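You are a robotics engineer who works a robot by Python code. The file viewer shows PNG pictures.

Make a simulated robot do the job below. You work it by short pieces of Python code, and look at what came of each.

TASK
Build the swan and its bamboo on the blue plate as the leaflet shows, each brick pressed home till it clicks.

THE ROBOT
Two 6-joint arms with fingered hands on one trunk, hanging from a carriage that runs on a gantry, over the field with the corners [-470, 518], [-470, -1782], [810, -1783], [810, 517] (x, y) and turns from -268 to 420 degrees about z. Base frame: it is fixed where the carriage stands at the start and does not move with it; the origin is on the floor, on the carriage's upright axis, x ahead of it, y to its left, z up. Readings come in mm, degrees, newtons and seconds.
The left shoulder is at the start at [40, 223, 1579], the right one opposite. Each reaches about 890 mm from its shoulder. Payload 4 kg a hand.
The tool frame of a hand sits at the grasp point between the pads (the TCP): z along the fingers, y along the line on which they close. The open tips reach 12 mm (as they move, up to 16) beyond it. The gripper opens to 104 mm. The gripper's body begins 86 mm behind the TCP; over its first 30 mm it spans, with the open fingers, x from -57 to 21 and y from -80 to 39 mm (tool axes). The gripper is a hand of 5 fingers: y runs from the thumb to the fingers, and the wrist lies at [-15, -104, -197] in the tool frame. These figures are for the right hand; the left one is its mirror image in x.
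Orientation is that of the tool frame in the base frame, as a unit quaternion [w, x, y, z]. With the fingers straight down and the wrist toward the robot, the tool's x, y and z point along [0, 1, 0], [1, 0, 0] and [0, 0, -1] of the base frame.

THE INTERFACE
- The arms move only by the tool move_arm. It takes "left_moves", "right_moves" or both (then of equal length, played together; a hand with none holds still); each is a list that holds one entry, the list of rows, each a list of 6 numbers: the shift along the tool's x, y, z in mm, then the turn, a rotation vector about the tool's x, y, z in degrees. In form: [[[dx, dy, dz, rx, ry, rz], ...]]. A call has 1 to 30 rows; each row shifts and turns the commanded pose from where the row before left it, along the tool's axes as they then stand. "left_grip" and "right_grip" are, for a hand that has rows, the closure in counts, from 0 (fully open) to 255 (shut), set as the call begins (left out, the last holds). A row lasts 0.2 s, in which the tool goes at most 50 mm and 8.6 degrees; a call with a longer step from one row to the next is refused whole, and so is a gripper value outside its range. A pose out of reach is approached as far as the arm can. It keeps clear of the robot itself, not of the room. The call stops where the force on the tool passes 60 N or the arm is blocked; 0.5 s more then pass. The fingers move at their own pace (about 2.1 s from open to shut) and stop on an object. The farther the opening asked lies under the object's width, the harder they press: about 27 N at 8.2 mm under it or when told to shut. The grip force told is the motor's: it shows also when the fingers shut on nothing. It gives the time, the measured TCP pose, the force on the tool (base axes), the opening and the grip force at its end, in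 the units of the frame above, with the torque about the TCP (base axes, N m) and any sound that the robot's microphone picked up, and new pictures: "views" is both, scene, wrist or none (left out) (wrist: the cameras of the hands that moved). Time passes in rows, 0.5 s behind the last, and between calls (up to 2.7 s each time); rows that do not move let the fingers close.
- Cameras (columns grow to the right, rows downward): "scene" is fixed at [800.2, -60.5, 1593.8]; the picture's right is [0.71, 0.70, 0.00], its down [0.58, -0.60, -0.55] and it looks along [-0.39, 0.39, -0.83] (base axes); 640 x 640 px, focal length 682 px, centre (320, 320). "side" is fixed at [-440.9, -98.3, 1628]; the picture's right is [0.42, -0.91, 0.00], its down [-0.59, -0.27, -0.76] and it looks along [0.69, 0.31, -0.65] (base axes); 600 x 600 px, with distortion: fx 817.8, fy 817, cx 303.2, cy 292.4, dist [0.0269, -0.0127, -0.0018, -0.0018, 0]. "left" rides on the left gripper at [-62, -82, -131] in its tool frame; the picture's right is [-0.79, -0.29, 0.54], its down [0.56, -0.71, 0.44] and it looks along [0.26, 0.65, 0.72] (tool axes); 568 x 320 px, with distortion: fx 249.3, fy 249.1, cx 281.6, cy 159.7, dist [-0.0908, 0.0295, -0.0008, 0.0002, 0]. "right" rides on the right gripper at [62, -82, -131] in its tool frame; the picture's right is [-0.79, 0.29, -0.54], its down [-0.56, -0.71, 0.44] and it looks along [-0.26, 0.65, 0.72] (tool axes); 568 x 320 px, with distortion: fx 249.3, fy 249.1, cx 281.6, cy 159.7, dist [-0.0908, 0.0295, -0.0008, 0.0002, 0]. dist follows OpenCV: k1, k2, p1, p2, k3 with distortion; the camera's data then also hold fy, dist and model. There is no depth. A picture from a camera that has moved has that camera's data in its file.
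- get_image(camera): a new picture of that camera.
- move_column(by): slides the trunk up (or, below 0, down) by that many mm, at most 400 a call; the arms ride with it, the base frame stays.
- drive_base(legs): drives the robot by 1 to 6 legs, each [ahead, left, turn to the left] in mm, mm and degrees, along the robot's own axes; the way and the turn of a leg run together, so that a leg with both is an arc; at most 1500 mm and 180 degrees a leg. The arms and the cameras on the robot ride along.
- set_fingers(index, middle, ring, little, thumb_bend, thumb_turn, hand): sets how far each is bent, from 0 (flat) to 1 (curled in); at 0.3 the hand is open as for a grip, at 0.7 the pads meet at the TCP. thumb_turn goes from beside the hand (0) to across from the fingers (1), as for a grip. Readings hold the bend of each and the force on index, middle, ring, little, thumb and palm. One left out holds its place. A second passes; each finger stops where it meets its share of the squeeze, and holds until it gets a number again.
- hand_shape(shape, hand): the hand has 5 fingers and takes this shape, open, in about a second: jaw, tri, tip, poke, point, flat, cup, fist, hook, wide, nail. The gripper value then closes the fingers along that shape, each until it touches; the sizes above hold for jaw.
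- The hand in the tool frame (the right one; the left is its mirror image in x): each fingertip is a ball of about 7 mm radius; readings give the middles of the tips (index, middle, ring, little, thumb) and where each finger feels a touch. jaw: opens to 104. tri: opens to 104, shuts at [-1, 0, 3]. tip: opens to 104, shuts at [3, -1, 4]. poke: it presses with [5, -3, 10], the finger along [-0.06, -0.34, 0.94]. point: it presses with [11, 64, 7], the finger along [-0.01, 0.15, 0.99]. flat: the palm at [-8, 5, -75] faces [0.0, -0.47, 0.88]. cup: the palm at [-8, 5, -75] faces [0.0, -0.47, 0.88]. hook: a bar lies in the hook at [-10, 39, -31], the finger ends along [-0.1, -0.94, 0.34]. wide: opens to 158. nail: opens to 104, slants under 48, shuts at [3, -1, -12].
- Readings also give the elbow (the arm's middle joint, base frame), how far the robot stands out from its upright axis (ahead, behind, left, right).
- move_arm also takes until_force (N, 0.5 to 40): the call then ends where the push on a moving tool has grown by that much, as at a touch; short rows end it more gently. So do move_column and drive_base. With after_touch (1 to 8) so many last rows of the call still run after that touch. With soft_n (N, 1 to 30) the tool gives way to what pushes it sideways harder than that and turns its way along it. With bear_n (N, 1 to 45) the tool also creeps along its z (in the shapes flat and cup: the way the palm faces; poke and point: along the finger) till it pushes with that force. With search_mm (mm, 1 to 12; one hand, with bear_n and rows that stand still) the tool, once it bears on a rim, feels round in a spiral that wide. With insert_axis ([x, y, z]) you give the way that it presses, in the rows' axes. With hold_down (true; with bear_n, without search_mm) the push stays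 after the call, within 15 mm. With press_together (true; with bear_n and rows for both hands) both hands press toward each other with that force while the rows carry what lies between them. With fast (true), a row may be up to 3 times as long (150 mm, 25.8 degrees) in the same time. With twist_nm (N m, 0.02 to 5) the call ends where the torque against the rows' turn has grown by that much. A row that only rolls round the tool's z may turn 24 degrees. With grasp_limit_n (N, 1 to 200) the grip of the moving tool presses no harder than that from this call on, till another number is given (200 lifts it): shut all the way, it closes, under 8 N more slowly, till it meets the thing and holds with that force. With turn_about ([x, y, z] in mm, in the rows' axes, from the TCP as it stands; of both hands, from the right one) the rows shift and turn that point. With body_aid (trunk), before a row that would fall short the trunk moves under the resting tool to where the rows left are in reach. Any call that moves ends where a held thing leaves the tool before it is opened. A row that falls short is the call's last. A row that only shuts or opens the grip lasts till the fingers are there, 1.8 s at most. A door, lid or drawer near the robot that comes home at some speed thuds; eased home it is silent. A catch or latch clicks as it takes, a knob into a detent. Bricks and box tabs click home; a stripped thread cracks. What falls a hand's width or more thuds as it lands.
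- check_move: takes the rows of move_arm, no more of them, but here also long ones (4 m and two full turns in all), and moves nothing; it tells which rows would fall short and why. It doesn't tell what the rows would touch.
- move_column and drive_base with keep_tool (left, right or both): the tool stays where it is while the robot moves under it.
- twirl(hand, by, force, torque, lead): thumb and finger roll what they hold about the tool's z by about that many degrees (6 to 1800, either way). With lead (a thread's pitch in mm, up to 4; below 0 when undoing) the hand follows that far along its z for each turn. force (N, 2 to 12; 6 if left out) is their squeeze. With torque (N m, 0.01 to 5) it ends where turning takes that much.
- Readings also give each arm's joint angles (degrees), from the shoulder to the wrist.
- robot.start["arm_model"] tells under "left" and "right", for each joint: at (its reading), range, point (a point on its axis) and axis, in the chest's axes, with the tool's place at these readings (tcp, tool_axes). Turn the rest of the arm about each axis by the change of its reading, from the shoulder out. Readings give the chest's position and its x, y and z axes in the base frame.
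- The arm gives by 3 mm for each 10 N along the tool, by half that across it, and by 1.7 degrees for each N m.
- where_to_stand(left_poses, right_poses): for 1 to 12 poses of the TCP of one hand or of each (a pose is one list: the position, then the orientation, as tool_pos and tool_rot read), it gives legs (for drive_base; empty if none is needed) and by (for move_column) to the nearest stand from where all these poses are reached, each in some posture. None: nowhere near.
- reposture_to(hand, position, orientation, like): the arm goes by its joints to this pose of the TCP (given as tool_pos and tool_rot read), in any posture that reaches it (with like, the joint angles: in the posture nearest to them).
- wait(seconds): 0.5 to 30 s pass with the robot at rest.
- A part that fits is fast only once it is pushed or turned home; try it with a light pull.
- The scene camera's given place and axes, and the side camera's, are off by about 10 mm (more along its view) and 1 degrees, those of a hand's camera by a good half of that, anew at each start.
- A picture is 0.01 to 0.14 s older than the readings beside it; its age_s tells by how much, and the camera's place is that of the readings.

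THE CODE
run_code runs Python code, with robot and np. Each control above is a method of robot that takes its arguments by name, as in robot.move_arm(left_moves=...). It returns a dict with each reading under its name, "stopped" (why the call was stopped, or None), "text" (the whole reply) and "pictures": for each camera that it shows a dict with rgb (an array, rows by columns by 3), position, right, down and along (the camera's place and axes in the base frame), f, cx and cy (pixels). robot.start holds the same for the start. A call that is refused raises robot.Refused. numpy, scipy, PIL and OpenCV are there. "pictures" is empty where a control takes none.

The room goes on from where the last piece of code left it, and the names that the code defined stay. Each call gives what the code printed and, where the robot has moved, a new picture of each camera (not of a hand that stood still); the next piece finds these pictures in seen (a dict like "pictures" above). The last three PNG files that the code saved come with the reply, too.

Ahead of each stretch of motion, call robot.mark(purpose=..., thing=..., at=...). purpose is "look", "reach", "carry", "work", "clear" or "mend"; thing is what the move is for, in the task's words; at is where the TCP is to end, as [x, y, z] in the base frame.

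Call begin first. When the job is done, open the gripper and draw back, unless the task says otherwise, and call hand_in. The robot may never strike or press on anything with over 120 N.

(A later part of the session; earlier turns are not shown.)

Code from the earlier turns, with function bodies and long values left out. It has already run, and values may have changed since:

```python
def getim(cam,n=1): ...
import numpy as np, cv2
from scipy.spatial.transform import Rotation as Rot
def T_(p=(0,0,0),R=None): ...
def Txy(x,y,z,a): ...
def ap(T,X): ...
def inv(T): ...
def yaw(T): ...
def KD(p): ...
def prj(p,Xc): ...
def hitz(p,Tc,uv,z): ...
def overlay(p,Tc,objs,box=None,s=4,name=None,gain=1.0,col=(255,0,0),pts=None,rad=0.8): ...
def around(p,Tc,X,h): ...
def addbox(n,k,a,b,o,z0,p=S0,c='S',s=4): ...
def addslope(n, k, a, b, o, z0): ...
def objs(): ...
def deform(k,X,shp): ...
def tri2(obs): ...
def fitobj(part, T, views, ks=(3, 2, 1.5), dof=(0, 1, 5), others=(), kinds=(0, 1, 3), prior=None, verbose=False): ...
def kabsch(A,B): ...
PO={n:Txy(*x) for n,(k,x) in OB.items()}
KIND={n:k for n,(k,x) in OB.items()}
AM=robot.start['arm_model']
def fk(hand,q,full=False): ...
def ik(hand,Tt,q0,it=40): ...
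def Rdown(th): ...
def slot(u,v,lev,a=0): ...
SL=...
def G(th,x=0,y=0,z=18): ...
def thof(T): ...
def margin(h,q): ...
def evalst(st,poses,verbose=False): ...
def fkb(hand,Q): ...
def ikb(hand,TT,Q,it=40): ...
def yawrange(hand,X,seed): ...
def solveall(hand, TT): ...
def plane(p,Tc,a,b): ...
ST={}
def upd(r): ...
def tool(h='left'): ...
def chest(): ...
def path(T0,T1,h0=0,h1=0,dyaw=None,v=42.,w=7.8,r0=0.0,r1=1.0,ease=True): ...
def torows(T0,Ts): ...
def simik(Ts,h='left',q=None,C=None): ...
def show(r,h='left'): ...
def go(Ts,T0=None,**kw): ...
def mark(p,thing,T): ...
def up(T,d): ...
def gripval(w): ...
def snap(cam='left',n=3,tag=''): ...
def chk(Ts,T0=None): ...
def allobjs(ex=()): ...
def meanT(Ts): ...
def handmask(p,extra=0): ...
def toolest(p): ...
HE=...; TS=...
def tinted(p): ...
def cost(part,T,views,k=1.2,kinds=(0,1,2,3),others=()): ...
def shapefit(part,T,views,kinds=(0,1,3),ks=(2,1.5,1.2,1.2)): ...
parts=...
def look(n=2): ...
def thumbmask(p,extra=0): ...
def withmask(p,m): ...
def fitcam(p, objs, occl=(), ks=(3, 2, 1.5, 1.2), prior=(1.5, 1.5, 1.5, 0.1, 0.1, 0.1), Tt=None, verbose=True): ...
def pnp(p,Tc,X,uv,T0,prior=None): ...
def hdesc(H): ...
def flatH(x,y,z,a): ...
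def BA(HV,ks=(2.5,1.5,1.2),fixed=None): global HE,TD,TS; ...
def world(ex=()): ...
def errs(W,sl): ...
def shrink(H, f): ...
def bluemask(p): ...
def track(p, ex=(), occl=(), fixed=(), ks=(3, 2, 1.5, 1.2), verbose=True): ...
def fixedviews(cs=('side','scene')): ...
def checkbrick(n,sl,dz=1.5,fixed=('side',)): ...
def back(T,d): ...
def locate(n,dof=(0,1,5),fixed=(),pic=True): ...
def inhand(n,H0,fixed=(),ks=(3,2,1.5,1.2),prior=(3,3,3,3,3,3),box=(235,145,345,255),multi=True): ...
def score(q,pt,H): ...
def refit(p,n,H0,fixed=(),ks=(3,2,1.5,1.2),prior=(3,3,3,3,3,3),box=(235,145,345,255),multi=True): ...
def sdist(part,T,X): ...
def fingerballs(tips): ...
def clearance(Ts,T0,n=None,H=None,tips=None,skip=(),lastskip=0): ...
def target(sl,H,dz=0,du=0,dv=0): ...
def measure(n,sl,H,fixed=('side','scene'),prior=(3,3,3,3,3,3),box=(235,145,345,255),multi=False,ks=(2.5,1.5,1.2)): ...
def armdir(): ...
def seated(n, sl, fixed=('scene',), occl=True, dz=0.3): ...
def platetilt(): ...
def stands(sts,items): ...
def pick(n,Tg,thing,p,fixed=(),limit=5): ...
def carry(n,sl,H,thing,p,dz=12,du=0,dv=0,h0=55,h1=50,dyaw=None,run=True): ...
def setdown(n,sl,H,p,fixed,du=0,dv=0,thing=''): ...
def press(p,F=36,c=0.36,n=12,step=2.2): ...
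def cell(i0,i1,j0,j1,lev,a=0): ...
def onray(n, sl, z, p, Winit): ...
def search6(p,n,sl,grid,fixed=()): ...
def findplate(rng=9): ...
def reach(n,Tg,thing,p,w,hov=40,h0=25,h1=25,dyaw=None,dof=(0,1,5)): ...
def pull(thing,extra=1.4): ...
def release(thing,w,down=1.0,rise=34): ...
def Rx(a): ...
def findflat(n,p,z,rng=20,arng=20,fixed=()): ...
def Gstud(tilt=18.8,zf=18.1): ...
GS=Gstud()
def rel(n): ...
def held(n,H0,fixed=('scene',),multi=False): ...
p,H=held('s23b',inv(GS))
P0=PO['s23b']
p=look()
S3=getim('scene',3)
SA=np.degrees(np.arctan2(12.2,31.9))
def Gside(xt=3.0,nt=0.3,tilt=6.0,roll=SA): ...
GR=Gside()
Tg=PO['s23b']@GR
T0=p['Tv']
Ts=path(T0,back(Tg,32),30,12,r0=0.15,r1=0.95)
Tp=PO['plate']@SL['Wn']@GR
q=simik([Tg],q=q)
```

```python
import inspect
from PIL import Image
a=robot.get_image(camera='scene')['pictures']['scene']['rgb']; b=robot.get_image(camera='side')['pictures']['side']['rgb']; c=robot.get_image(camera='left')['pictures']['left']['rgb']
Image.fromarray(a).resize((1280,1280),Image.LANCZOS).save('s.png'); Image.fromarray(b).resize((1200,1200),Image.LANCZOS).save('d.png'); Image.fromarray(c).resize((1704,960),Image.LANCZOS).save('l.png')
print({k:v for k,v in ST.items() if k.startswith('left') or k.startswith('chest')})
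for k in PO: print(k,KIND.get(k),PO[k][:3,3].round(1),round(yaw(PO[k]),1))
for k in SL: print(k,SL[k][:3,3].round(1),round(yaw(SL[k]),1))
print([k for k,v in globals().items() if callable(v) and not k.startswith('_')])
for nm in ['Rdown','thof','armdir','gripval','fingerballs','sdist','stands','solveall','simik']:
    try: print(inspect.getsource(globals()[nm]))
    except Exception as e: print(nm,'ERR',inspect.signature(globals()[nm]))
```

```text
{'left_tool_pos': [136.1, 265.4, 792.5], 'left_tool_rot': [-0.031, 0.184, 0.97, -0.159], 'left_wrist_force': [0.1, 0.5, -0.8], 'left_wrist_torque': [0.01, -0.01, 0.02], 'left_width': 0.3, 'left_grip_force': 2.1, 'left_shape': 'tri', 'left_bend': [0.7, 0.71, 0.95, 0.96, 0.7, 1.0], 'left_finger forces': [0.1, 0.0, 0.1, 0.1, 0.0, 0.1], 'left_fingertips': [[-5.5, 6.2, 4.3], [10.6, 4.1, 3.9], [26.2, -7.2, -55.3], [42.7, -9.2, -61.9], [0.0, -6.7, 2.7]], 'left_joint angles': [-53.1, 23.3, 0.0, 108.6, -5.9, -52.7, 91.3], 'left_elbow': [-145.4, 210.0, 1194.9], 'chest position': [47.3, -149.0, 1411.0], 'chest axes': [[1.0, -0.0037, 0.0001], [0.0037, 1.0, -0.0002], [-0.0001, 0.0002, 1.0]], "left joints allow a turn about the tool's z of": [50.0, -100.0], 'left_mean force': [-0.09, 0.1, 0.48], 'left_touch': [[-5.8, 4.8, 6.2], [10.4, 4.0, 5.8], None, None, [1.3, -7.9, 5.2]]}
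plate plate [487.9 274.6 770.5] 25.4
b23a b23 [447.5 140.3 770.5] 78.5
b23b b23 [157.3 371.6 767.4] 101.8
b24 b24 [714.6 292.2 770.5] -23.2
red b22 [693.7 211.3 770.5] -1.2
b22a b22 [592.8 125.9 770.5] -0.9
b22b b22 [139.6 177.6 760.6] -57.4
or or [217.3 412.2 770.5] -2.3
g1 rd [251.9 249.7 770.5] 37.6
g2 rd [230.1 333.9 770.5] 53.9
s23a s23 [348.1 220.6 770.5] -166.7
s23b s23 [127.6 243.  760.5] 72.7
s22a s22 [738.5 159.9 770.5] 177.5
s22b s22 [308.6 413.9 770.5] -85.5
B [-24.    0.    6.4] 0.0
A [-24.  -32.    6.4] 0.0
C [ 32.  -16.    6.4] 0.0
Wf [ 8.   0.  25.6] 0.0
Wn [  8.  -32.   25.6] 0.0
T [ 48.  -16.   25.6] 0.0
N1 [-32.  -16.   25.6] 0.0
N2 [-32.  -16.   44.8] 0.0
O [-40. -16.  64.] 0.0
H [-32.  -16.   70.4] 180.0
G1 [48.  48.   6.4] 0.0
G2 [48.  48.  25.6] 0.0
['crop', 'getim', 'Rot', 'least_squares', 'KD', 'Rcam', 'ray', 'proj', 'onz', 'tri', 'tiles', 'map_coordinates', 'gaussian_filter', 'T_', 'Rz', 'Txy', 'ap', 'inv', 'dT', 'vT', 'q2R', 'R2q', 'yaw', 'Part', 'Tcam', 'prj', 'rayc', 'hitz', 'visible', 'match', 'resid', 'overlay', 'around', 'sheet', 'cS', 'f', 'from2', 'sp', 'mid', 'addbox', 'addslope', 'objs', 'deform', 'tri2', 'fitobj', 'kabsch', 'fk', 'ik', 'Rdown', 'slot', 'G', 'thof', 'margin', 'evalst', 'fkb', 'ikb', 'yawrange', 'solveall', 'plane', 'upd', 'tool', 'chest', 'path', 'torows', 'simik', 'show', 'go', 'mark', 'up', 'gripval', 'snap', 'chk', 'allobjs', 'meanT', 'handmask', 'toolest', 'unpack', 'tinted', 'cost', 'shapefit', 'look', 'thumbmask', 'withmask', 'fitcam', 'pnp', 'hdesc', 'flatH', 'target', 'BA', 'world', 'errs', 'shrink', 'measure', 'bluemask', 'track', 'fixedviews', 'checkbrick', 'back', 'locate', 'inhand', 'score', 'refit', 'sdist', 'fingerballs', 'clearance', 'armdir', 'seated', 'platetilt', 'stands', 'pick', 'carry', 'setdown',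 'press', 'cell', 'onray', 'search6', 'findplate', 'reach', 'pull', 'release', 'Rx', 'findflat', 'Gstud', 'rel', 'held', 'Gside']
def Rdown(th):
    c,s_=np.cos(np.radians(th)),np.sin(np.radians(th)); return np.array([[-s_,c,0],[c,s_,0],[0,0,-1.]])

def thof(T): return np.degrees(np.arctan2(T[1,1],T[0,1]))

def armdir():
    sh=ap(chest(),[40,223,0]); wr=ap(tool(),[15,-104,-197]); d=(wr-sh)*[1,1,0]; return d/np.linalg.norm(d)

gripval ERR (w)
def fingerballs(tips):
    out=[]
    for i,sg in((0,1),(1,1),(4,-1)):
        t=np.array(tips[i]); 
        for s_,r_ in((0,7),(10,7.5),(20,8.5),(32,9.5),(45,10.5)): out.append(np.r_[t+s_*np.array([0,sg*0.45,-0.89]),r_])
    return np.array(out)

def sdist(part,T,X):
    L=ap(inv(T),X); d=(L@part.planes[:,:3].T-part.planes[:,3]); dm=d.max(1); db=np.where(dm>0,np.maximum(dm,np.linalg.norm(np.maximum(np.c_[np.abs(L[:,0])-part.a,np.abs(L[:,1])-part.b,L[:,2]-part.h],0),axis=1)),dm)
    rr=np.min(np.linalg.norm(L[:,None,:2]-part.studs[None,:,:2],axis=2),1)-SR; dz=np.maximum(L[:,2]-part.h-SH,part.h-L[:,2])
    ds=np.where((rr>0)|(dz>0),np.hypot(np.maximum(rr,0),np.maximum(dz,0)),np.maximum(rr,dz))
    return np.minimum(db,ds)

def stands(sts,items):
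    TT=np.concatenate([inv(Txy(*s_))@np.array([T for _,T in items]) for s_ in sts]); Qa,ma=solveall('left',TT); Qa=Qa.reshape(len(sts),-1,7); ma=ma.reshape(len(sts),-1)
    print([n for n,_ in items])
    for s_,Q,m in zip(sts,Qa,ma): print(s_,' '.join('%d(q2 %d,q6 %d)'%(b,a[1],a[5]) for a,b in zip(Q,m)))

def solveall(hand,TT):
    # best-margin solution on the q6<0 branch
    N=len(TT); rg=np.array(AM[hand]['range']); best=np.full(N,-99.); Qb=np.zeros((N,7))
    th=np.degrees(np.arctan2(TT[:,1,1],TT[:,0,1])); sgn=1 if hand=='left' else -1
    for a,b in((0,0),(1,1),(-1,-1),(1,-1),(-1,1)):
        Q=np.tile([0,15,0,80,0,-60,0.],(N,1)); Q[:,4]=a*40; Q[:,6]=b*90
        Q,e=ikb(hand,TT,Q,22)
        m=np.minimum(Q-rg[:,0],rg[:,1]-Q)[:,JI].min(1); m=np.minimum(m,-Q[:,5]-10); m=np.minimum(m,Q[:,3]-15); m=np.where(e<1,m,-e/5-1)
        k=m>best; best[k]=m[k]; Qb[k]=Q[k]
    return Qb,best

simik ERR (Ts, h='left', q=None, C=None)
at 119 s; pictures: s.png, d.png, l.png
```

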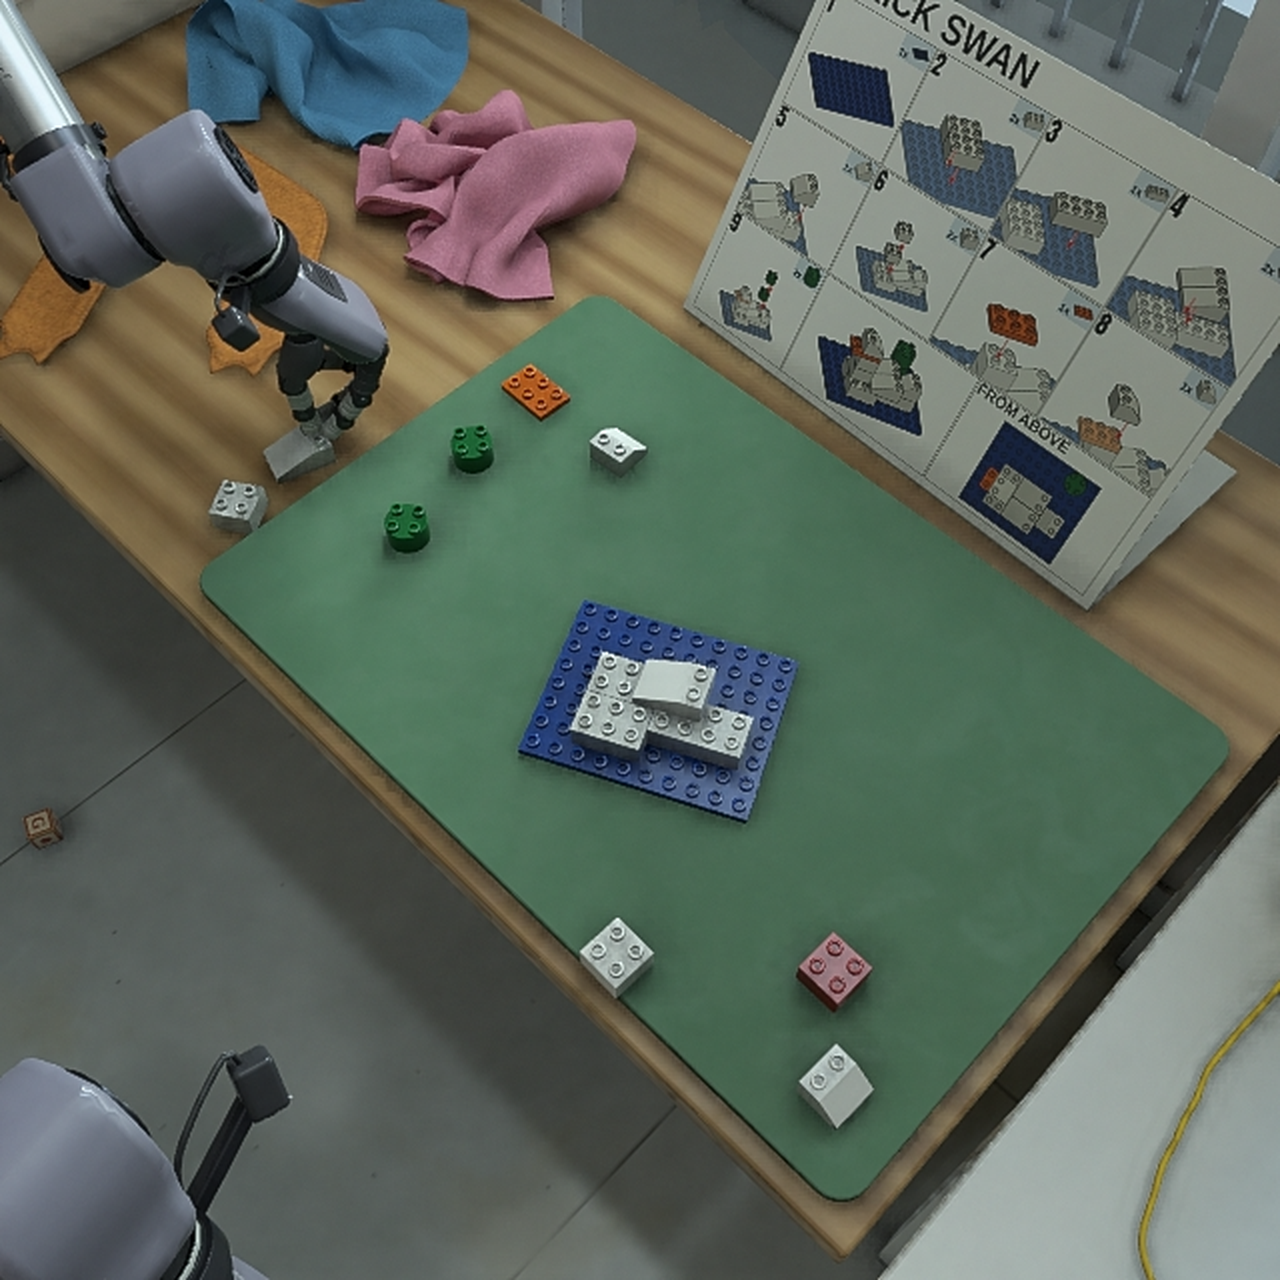

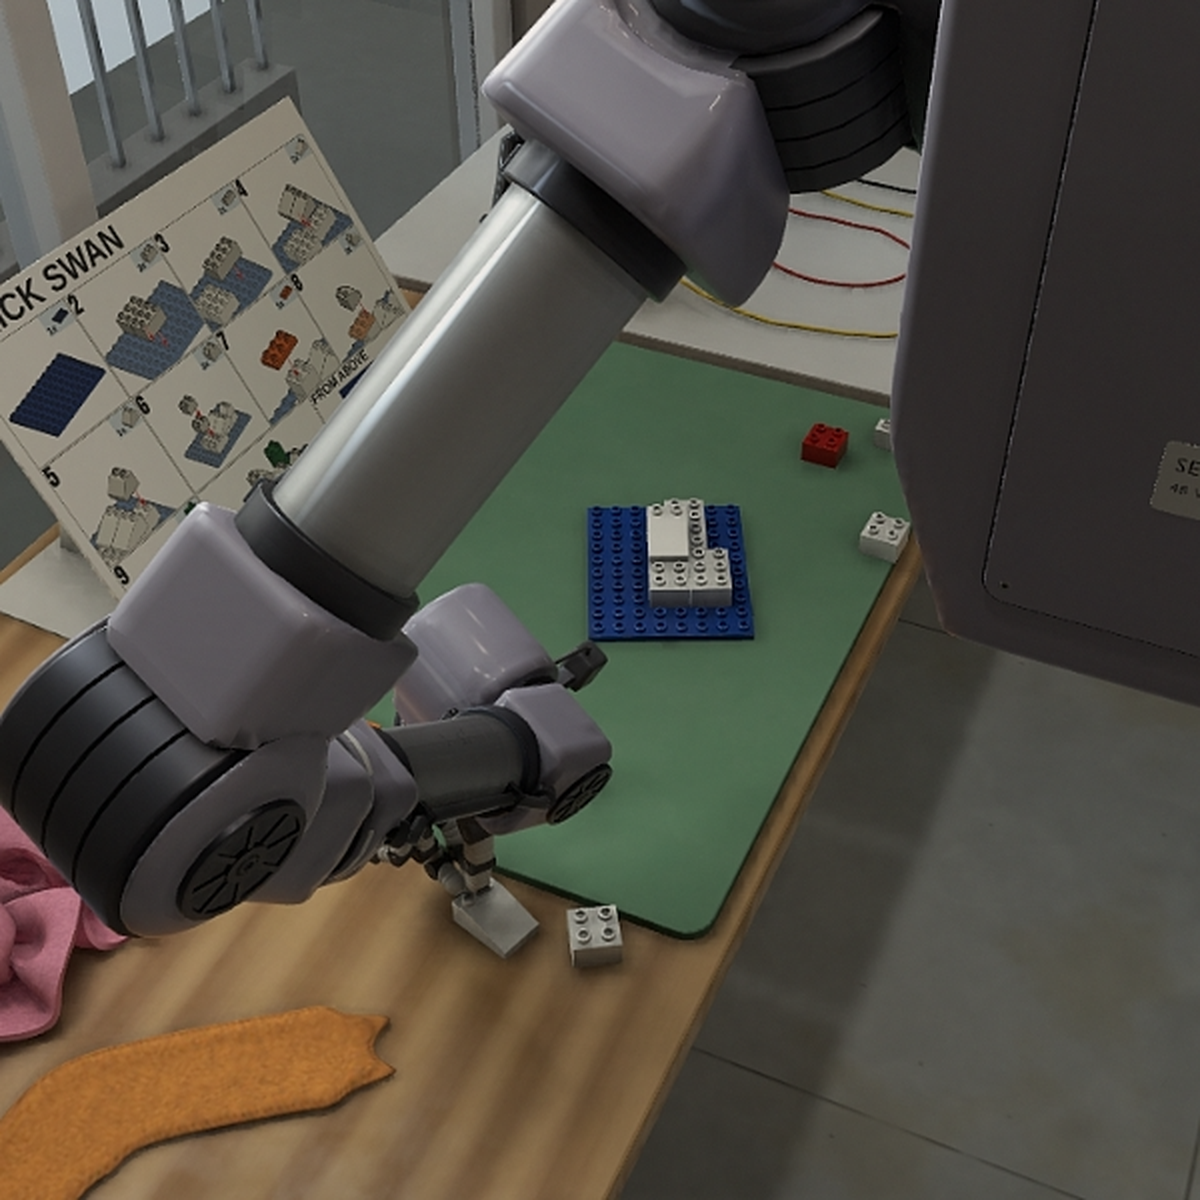

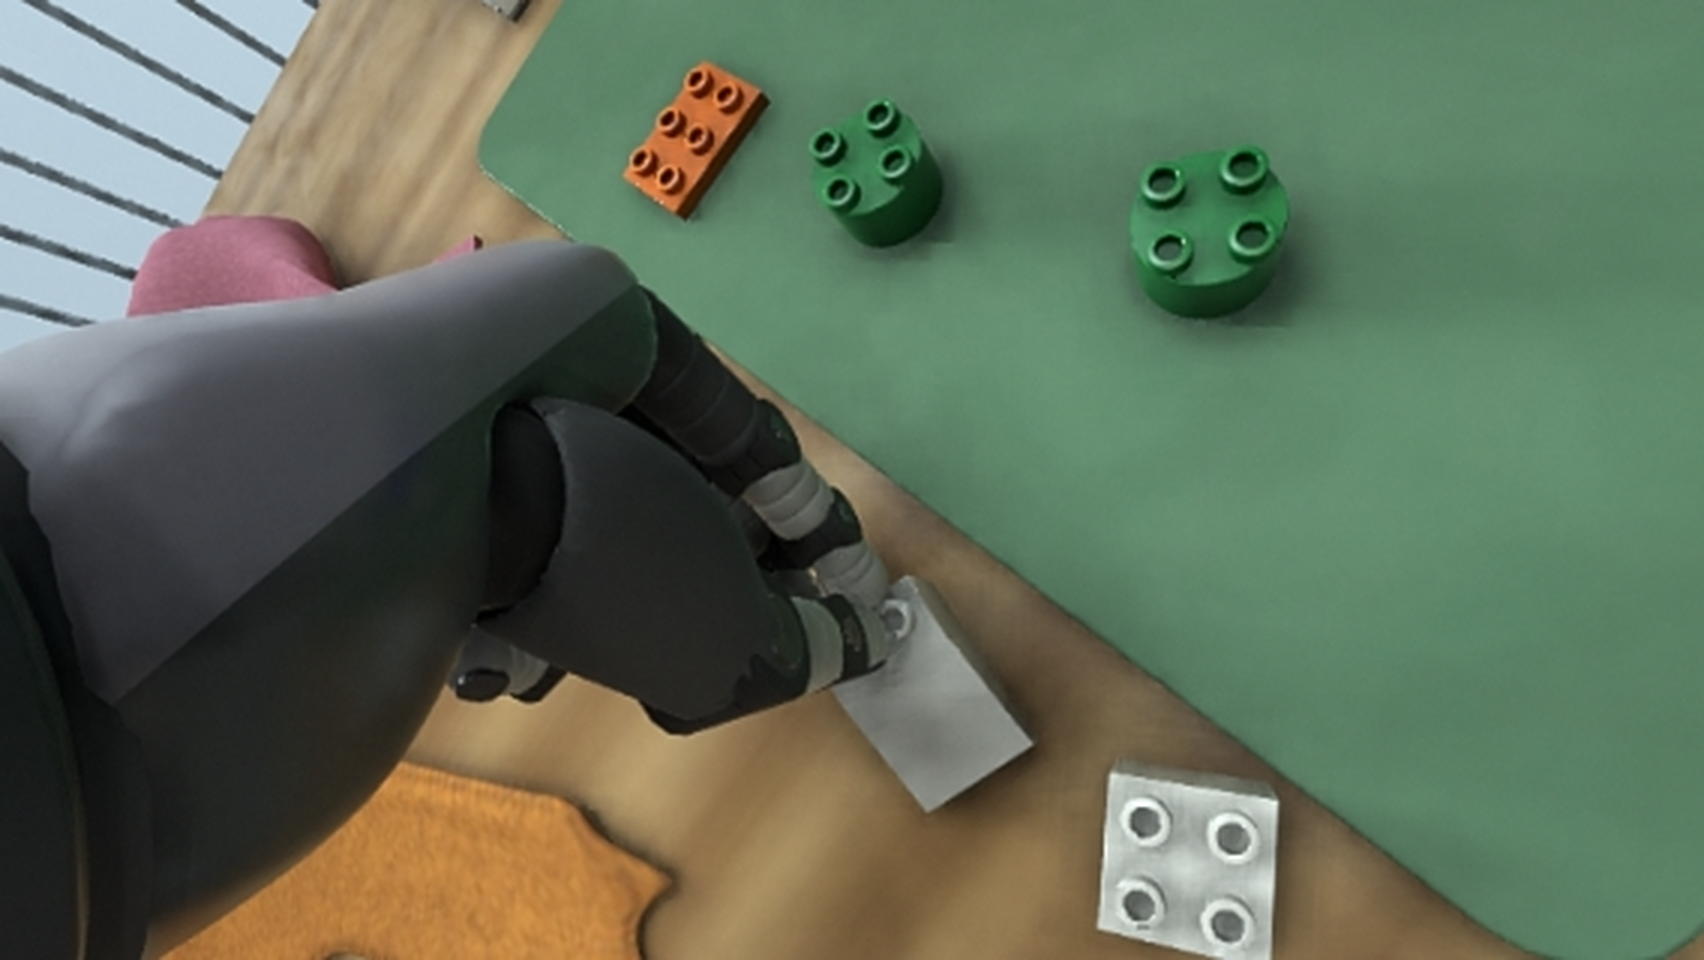

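```python
def Ry(a): return Rot.from_euler('y',a,degrees=True).as_matrix()
def Gside(xt=5.0,nt=0.0,tilt=6.0,roll=0):
    Rg=Ry(-roll)@Rdown(-90)@Rx(tilt)
    c=np.array([xt,15.9+5.8,7+12.2*(xt+23.9)/31.9+nt])
    return T_(c-Rg@np.array([0,-22.7,3.0]),Rg)
for roll in (0,10,21):
    g=Gside(roll=roll); print(roll,ap(g,np.array([[0,-22.7,3],[-7,20.7,4],[10,20.7,4]])).round(1).tolist())
print(AM['left']['range'])
def pitchW(phi,zl,du=0,dv=0): # wing pose in plate frame: lip down at height zl, pitched by phi
    return SL['Wn']@T_((-23.9+du,dv,zl))@T_((0,0,0),Ry(-phi))@T_((23.9,0,0))
items=[]
for roll in (0,10):
    g=Gside(roll=roll); items+=[('pick%d'%roll,PO['s23b']@g),('pl%d'%roll,PO['plate']@pitchW(9,3.3)@inv(inv(g)))]
items+=[('b22b',PO['b22b']@G(0)),('or',PO['or']@G(-90)),('s22b',PO['s22b']@G(90)),('g1',PO['g1']@G(0)),('N2',PO['plate']@SL['N2']@G(-90)),('T',PO['plate']@SL['T']@G(-90)),('G',PO['plate']@SL['G1']@G(0))]
print(chest()[:3,3])
stands([(47,-149,1411,0),(0,-149,1411,0),(-50,-149,1411,0),(-50,-100,1411,0),(0,-200,1411,0),(-50,-200,1411,0),(0,-149,1411,20),(0,-149,1411,40)],items)
```

```text
0 [[5.0, 21.7, 18.1], [-2.0, -21.4, 12.5], [15.0, -21.4, 12.5]]
10 [[5.0, 21.7, 18.1], [-0.9, -21.4, 11.4], [15.8, -21.4, 14.3]]
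21 [[5.0, 21.7, 18.1], [0.4, -21.4, 10.4], [16.3, -21.4, 16.5]]
[[-66.0, 170.0], [-23.0, 147.0], [0.0, 0.0], [2.0, 144.0], [-164.0, 164.0], [-115.0, 115.0], [-172.0, 172.0]]
[  47.3 -149.  1411. ]
['pick0', 'pl0', 'pick10', 'pl10', 'b22b', 'or', 's22b', 'g1', 'N2', 'T', 'G']
(47, -149, 1411, 0) 5(q2 31,q6 -15) 45(q2 24,q6 -69) 1(q2 22,q6 -11) 47(q2 24,q6 -59) 13(q2 34,q6 -35) 34(q2 50,q6 -80) 5(q2 44,q6 -15) 24(q2 13,q6 -35) 40(q2 31,q6 -74) 25(q2 26,q6 -74) 28(q2 21,q6 -38)
(0, -149, 1411, 0) 11(q2 31,q6 -21) 44(q2 21,q6 -69) 9(q2 23,q6 -19) 44(q2 21,q6 -60) 20(q2 33,q6 -40) 29(q2 46,q6 -85) 12(q2 42,q6 -22) 29(q2 12,q6 -39) 38(q2 27,q6 -76) -6(q2 22,q6 -67) 26(q2 18,q6 -36)
(-50, -149, 1411, 0) 17(q2 30,q6 -27) 26(q2 18,q6 -65) 16(q2 23,q6 -26) 42(q2 19,q6 -59) 28(q2 31,q6 -46) 22(q2 41,q6 -88) 18(q2 39,q6 -28) 33(q2 11,q6 -43) 33(q2 23,q6 -76) -13(q2 20,q6 -66) 21(q2 16,q6 -31)
(-50, -100, 1411, 0) 22(q2 21,q6 -33) 37(q2 14,q6 -66) 20(q2 13,q6 -30) 37(q2 14,q6 -59) 28(q2 21,q6 -51) 29(q2 41,q6 -85) 19(q2 34,q6 -29) 26(q2 3,q6 -44) 38(q2 19,q6 -76) -8(q2 17,q6 -63) 25(q2 12,q6 -35)
(0, -200, 1411, 0) 5(q2 40,q6 -15) 37(q2 26,q6 -68) 3(q2 31,q6 -13) 49(q2 26,q6 -59) 19(q2 42,q6 -36) -6(q2 46,q6 -90) 13(q2 46,q6 -23) 26(q2 21,q6 -36) 37(q2 30,q6 -77) -12(q2 25,q6 -71) 23(q2 23,q6 -33)
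(-50, -200, 1411, 0) 12(q2 39,q6 -22) -2(q2 22,q6 -66) 10(q2 31,q6 -20) 31(q2 23,q6 -58) 28(q2 39,q6 -43) -12(q2 42,q6 -95) 19(q2 42,q6 -29) 30(q2 19,q6 -40) -1(q2 26,q6 -72) -16(q2 24,q6 -71) 8(q2 20,q6 -24)
(0, -149, 1411, 20) 36(q2 21,q6 -49) -2(q2 0,q6 -53) 33(q2 15,q6 -43) 23(q2 0,q6 -61) 40(q2 17,q6 -71) -2(q2 24,q6 -90) 34(q2 22,q6 -44) 21(q2 -1,q6 -41) -1(q2 4,q6 -70) -15(q2 4,q6 -73) 1(q2 0,q6 -21)
(0, -149, 1411, 40) 26(q2 3,q6 -70) -17(q2 -15,q6 -53) 22(q2 0,q6 -61) -12(q2 -16,q6 -45) 21(q2 -1,q6 -91) -12(q2 5,q6 -90) 25(q2 2,q6 -46) 6(q2 -16,q6 -40) -14(q2 -12,q6 -65) -28(q2 -11,q6 -71) -13(q2 -15,q6 -29)
at 119 s; pictures: none, as the robot has not moved
```

```python
import io,contextlib
g=Gside(roll=0,tilt=6); Tg=PO['s23b']@g; Tp=PO['plate']@pitchW(9,3.3)@g
q0=np.array(ST['left_joint angles'])
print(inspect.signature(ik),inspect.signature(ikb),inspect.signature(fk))
for st in [(47,-149,1411,0),(0,-149,1411,0),(0,-110,1411,0),(-30,-110,1411,0),(0,-149,1411,8),(20,-149,1411,10)]:
    C=Txy(*st); d=C@inv(chest())
    T0=d@tool()
    print(st)
    Ts=path(T0,back(Tg,35),25,20)+[Tg]
    r=simik(Ts,q=q0,C=C)
    Q,m=solveall('left',inv(C)@np.array([Tg,Tp])); print(Q.round(0),m)
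print(r)
```

```text
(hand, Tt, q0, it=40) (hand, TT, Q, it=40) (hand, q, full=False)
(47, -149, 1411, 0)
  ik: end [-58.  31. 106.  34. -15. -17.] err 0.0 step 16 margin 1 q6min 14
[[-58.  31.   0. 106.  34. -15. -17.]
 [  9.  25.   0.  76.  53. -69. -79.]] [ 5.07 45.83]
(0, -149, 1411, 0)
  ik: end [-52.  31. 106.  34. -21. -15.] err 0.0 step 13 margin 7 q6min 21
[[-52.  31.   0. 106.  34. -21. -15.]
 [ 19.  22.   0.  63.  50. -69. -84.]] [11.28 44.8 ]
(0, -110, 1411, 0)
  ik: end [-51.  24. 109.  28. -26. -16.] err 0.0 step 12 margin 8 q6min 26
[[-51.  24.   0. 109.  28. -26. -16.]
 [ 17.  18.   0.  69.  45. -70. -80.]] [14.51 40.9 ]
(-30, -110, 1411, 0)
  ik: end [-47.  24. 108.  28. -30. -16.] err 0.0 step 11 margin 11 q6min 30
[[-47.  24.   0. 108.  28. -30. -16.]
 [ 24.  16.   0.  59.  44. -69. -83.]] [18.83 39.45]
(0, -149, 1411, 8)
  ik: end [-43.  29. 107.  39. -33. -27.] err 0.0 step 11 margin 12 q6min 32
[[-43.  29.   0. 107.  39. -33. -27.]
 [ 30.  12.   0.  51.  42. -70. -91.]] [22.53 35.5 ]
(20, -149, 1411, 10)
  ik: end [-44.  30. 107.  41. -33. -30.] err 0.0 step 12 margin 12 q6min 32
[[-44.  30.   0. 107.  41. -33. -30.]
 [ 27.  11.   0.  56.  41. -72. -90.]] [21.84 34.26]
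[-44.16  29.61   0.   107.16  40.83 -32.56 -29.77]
at 119 s; pictures: none, as the robot has not moved
```

```python
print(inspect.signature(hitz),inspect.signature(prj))
Tc=p['Tv']@HE
im=p['rgb'].astype(float)
# mat edge: green/wood boundary along image columns
pts=[]
for u in range(260,470,15):
    col=im[:,u]; gr=(col[:,1]-col[:,0])>8
    v0=int(100+(u-215)*0.74)
    vs=[v for v in range(max(v0-30,0),min(v0+30,318)) if gr[v] and not gr[v+1]]
    if vs: pts.append((u,vs[-1]+0.5))
print(pts)
for z in (760.4,770.4):
    print(z,[hitz(p,Tc,np.array(q,float),z).round(1).ravel()[:2].tolist() for q in pts])
```

```text
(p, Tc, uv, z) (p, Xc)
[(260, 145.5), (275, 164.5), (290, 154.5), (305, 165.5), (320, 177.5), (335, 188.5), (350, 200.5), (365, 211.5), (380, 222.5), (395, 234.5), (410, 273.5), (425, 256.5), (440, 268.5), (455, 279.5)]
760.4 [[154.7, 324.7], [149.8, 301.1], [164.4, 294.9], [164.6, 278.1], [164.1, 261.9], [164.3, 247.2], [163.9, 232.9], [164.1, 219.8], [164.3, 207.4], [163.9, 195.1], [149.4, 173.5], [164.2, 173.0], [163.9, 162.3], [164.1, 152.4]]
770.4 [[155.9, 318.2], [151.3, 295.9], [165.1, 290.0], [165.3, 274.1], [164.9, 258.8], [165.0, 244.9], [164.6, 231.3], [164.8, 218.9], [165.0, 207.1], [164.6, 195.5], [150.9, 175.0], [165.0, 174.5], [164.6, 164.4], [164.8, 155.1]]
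at 119 s; pictures: none, as the robot has not moved
```

```python
GW=Gside(xt=4.0,nt=-0.8,tilt=4.5,roll=0); print(ap(GW,np.array([[0,-22.7,3],[-7,20.7,4],[10,20.7,4]])).round(1).tolist())
Tg=PO['s23b']@T_((0,1.3,0))@GW
Ts=path(p['Tv'],back(Tg,28),12,8); chk(Ts,p['Tv']); clearance(Ts,p['Tv'],tips=[[-8,27,4],[10,27,4],0,0,[0,-27,3]]); clearance(Ts,p['Tv'])
print(np.array([np.r_[T[:3,3],thof(T)] for T in Ts]).round(1))
```

```text
[[4.0, 21.7, 16.9], [-3.0, -21.5, 12.5], [14.0, -21.5, 12.5]]
  rows 13 every row is in reach
  ik: end [-64.  34. 109.  25. -11.  -5.] err 0.0 step 17 margin 2 q6min 11
  clearance (fingers, load): {'s23b': (11.8, 1000.0)}
  clearance (fingers, load): {'s23b': (0.6, 1000.0)}
[[135.6 264.1 797.2  64.9]
 [135.2 262.5 800.4  57.8]
 [134.8 261.  802.5  50.6]
 [134.4 259.4 804.2  43.5]
 [134.  257.9 805.6  36.3]
 [133.5 256.3 806.7  29.2]
 [133.1 254.8 807.7  22. ]
 [132.7 253.2 808.5  14.8]
 [132.3 251.6 809.1   7.7]
 [131.9 250.1 809.4   0.5]
 [131.4 248.5 809.4  -6.6]
 [131.  247.  808.7 -13.8]
 [130.8 246.2 806.5 -17.3]]
at 119 s; pictures: scene, side
```

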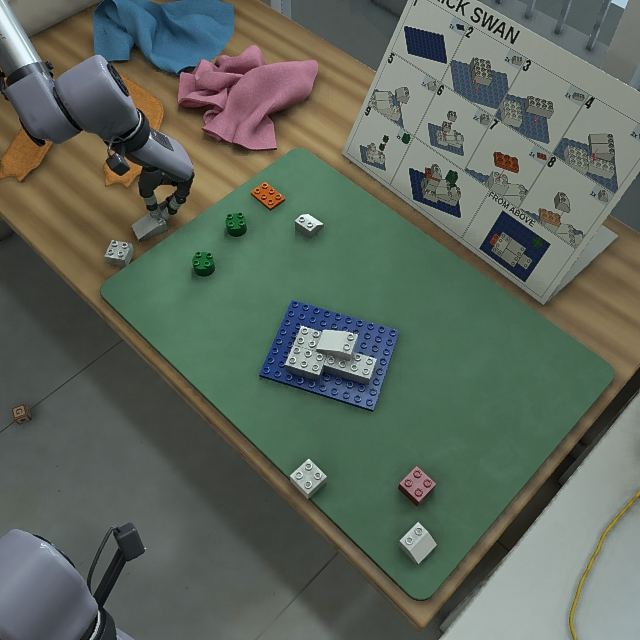

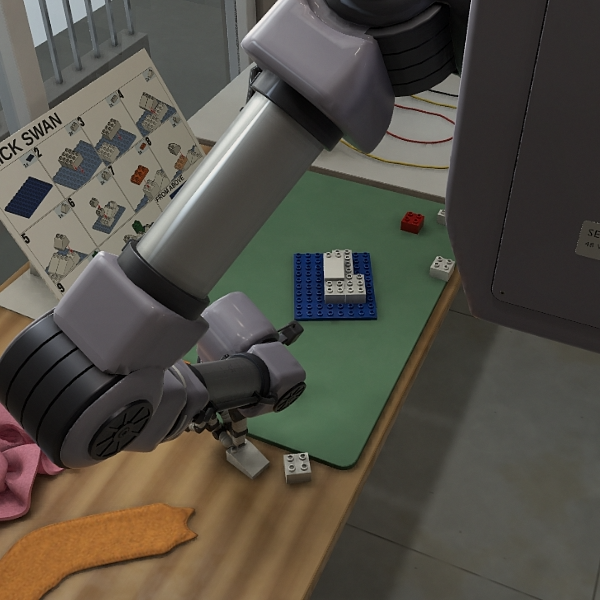

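```python
GW=Gside(xt=4.0,nt=-0.8,tilt=5.5,roll=0); print(ap(GW,np.array([[0,-22.7,3],[-7,20.7,4],[10,20.7,4]])).round(1).tolist())
Tg=PO['s23b']@T_((0,1.3,0))@GW; H=inv(GW)
Tt=PO['plate']@pitchW(10,12,dv=-3)@GW
for st in [(47,-149,1411,0),(10,-115,1411,0),(47,-149,1411,6)]:
    C=Txy(*st); print(st)
    Ts=path(C@inv(chest())@p['Tv'],back(Tg,28),12,8); q=simik(Ts,q=q0,C=C); q=simik(path(Ts[-1],Tg,v=10),q=q,C=C)
    Tc_=path(Tg,Tt,40,35,r0=0.15,r1=0.92); simik(Tc_,q=q,C=C)
clearance(Tc_,Tg,'s23b',H,tips=[[-8,21,4],[10,21,4],0,0,[0,-22,3]])
print(np.array([np.r_[T[:3,3],thof(T)] for T in Tc_]).round(1))
```

```text
[[4.0, 21.7, 16.9], [-3.0, -21.4, 11.7], [14.0, -21.4, 11.7]]
(47, -149, 1411, 0)
  ik: end [-63.  34. 110.  25. -13.  -5.] err 0.0 step 16 margin 3 q6min 13
  ik: end [-59.  31. 105.  35. -14. -18.] err 0.0 step 4 margin 4 q6min 13
  ik: end [  7.  25.  79.  53. -69. -78.] err 0.0 step 10 margin 7 q6min 15
(10, -115, 1411, 0)
  ik: end [-57.  28. 113.  24. -24.  -9.] err 0.0 step 12 margin 9 q6min 24
  ik: end [-53.  25. 108.  29. -23. -17.] err 0.0 step 3 margin 10 q6min 23
  ik: end [ 14.  19.  74.  46. -70. -78.] err 0.0 step 10 margin 13 q6min 25
(47, -149, 1411, 6)
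  ik: end [-57.  35. 112.  34. -21. -17.] err 0.0 step 14 margin 8 q6min 21
  ik: end [-53.  32. 107.  41. -22. -26.] err 0.0 step 3 margin 10 q6min 22
  ik: end [ 15.  18.  73.  46. -73. -83.] err 0.0 step 10 margin 13 q6min 24
  clearance (fingers, load): {'b23a': (24.7, 10.8), 'b23b': (19.8, 8.2), 'b24': (21.9, 11.1), 'g1': (7.7, 3.6), 's23a': (8.2, 2.7)}
[[142.1 246.8 791.8 -17.3]
 [179.4 246.7 805.6 -18.7]
 [218.1 246.5 815.2 -22.7]
 [257.2 246.4 822.8 -27.9]
 [296.6 246.3 829.2 -33.7]
 [336.1 246.1 834.4 -39.9]
 [375.7 246.  838.5 -46.2]
 [415.4 245.9 841.4 -52.5]
 [455.3 245.7 842.6 -58.5]
 [495.  245.6 839.7 -63.3]
 [511.1 245.5 830.3 -63.7]]
at 119 s; pictures: none, as the robot has not moved
```

```python
T0=p['Tv']; Ts=path(T0,back(Tg,26),16,8,r0=0.1,r1=0.97)
print(np.array([np.r_[T[:3,3],thof(T)] for T in Ts]).round(1)[:4])
if chk(Ts,T0):
    mark('mend','second wing (white slope brick)',Tg); go(Ts,T0,left_grip=gripval(41)); print(ST['left_fingertips'],ST['left_joint angles'])
    p,W=locate('s23b',dof=(0,1,5)); print(W[:3,3],yaw(W),PO['s23b'][:3,3],yaw(PO['s23b']))
```

```text
[[135.4 263.  800.8  65.7]
 [134.9 261.2 803.6  58.5]
 [134.5 259.6 805.1  51.2]
 [134.1 258.1 806.2  44. ]]
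  rows 13 every row is in reach
  ik: end [-63.  34. 109.  25. -13.  -5.] err 0.0 step 16 margin 3 q6min 13
t 121.6 stop:None pos [131.3 246.9 803. ] th -17.34 z-axis [ -5.22   1.7  -57.04] F [-0.2, -0.4, -1.6] M [-0.01, -0.03, 0.0] w 40.9 gf 0.0 ff [0.0, 0.1, 0.0, 0.0, 0.0, 0.0]
   extra {"left joints allow a turn about the tool's z of": [150.0, 0.0]}
[[-7.8, 28.4, 4.5], [10.2, 28.2, 4.6], [26.2, -7.2, -55.3], [42.0, -10.0, -61.5], [0.9, -29.3, 2.8]] [-62.6, 34.1, 0.0, 109.3, 26.3, -13.1, -6.2]
  cam d [-0.87 -0.27  0.75 -0.12  0.01  0.13] sd [0.1  0.08 0.17 0.05 0.03 0.02] rms 0.33 n 1211
  d [-0.06  0.18  0.34] sd [0.1  0.1  0.34] rms 0.35 [(106, 120)]
  in tool: pos [-4.36  1.75 43.36] tilt(x,y) [0.13 5.5 ] yaw -0.50
[127.58 243.18 760.51] 73.01459883255039 [127.64 243.   760.51] 72.67492627573677
at 122 s; pictures: scene, left, side, a.png
```

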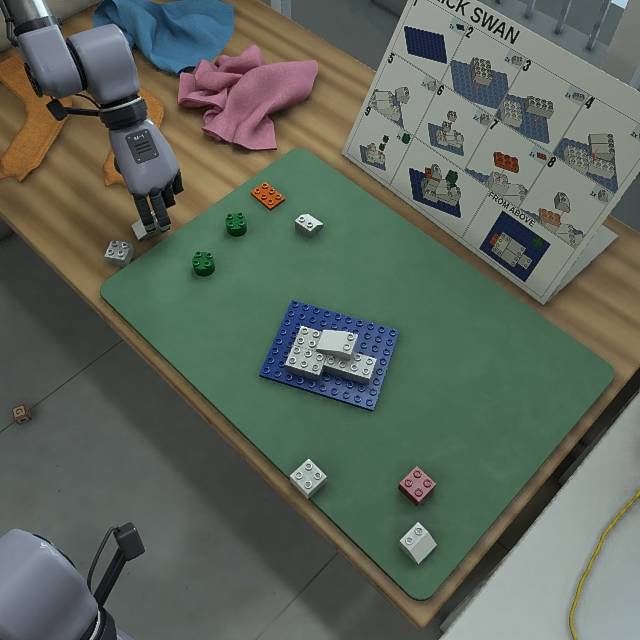

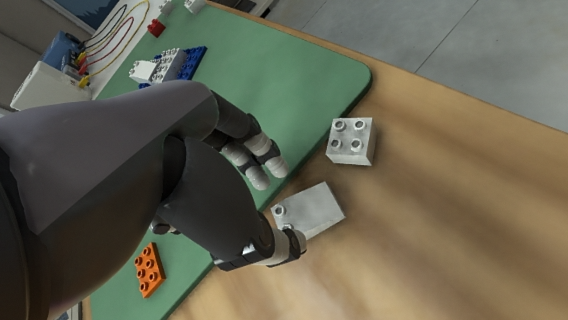

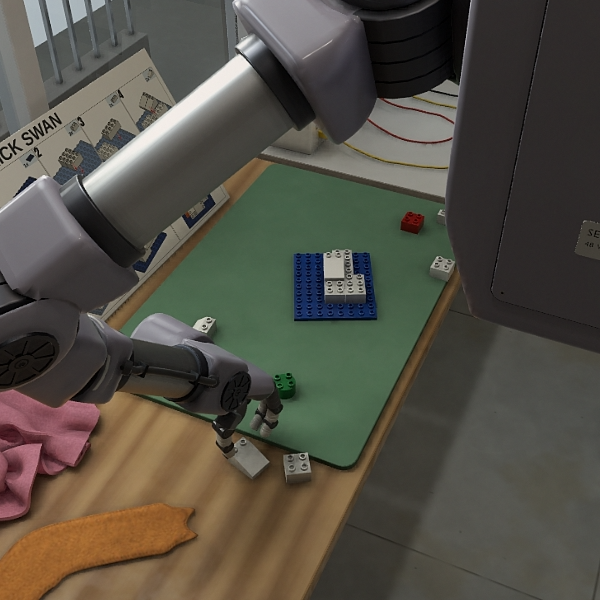

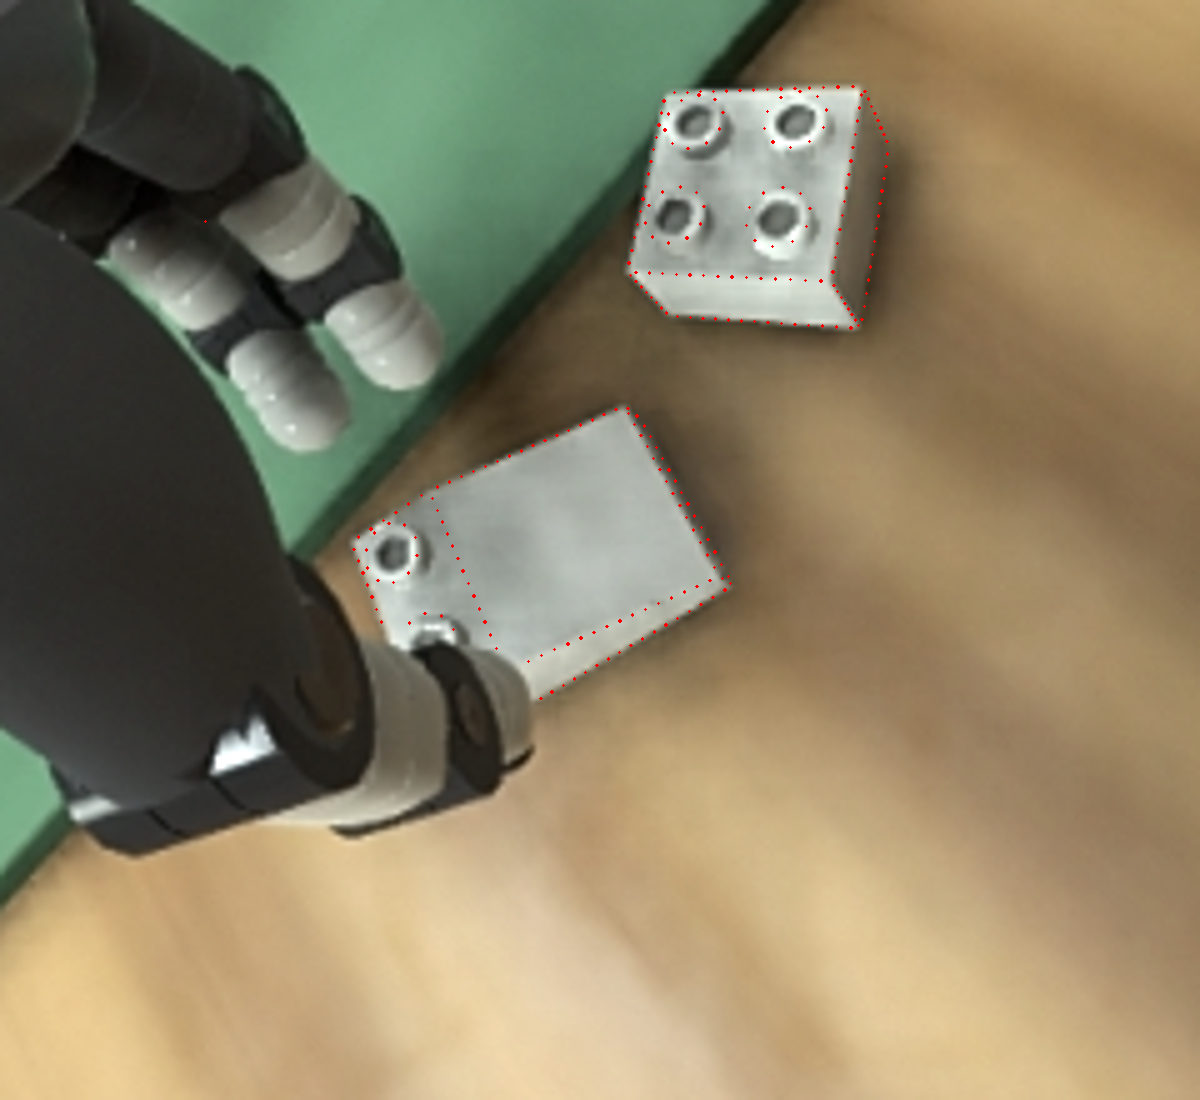

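```python
PO['s23b']=W
GW=Gside(xt=4.0,nt=-0.9,tilt=5.0,roll=0)
Tg=PO['s23b']@T_((0,2.7,0))@GW
mark('mend','second wing (white slope brick)',Tg)
r=go(path(p['Tv'],Tg,v=6),p['Tv'],left_grip=gripval(37.3),until_force=4); print(ST['left_fingertips'])
p=look(); n='s23b'; pt=parts[KIND[n]]
p['Tv']=fitcam(p,world((n,)),occl=[(pt,PO[n])],prior=(.7,.7,.7,.1,.1,.1))
p['mask']=thumbmask(p); q=withmask(p,p['mask'])
W=fitobj(pt,PO[n],[(q,p['Tv']@HE)],ks=(2,1.5,1.2),verbose=True)
tips=np.array(ST['left_fingertips'])[[0,1,4]]
print(ap(inv(W)@p['Tv'],tips).round(1))
overlay(q,p['Tv']@HE,[(pt,W)],around(q,p['Tv']@HE,W[:3,3]+[0,0,10],60),8,name='a.png')
```

```text
t 123.3 stop:None pos [128.9 246.8 777.6] th -17.01 z-axis [ -4.59   1.59 -57.09] F [-0.8, 0.5, 0.4] M [0.0, -0.04, 0.03] w 37.9 gf 0.0 ff [0.0, 0.8, 0.0, 0.1, 0.1, 0.0]
   extra {'left_touch': [None, [11.0, 34.9, 5.6], None, None, None], "left joints allow a turn about the tool's z of": [150.0, 0.0]}
[[-7.7, 25.0, 4.2], [10.6, 24.4, 4.2], [26.2, -7.2, -55.3], [42.0, -10.0, -61.5], [0.6, -26.9, 2.8]]
  cam d [-0.94 -0.05  0.32 -0.18  0.01  0.06] sd [0.15 0.08 0.18 0.05 0.03 0.02] rms 0.31 n 1228
  d [ 0.03 -0.08 -0.02] sd [0.11 0.11 0.38] rms 0.25 [(76, 103)]
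[[ -3.1 -23.8  11. ]
 [ 15.2 -23.2  11.1]
 [  5.2  27.8  16.7]]
at 123 s; pictures: scene, left, side, a.png
```

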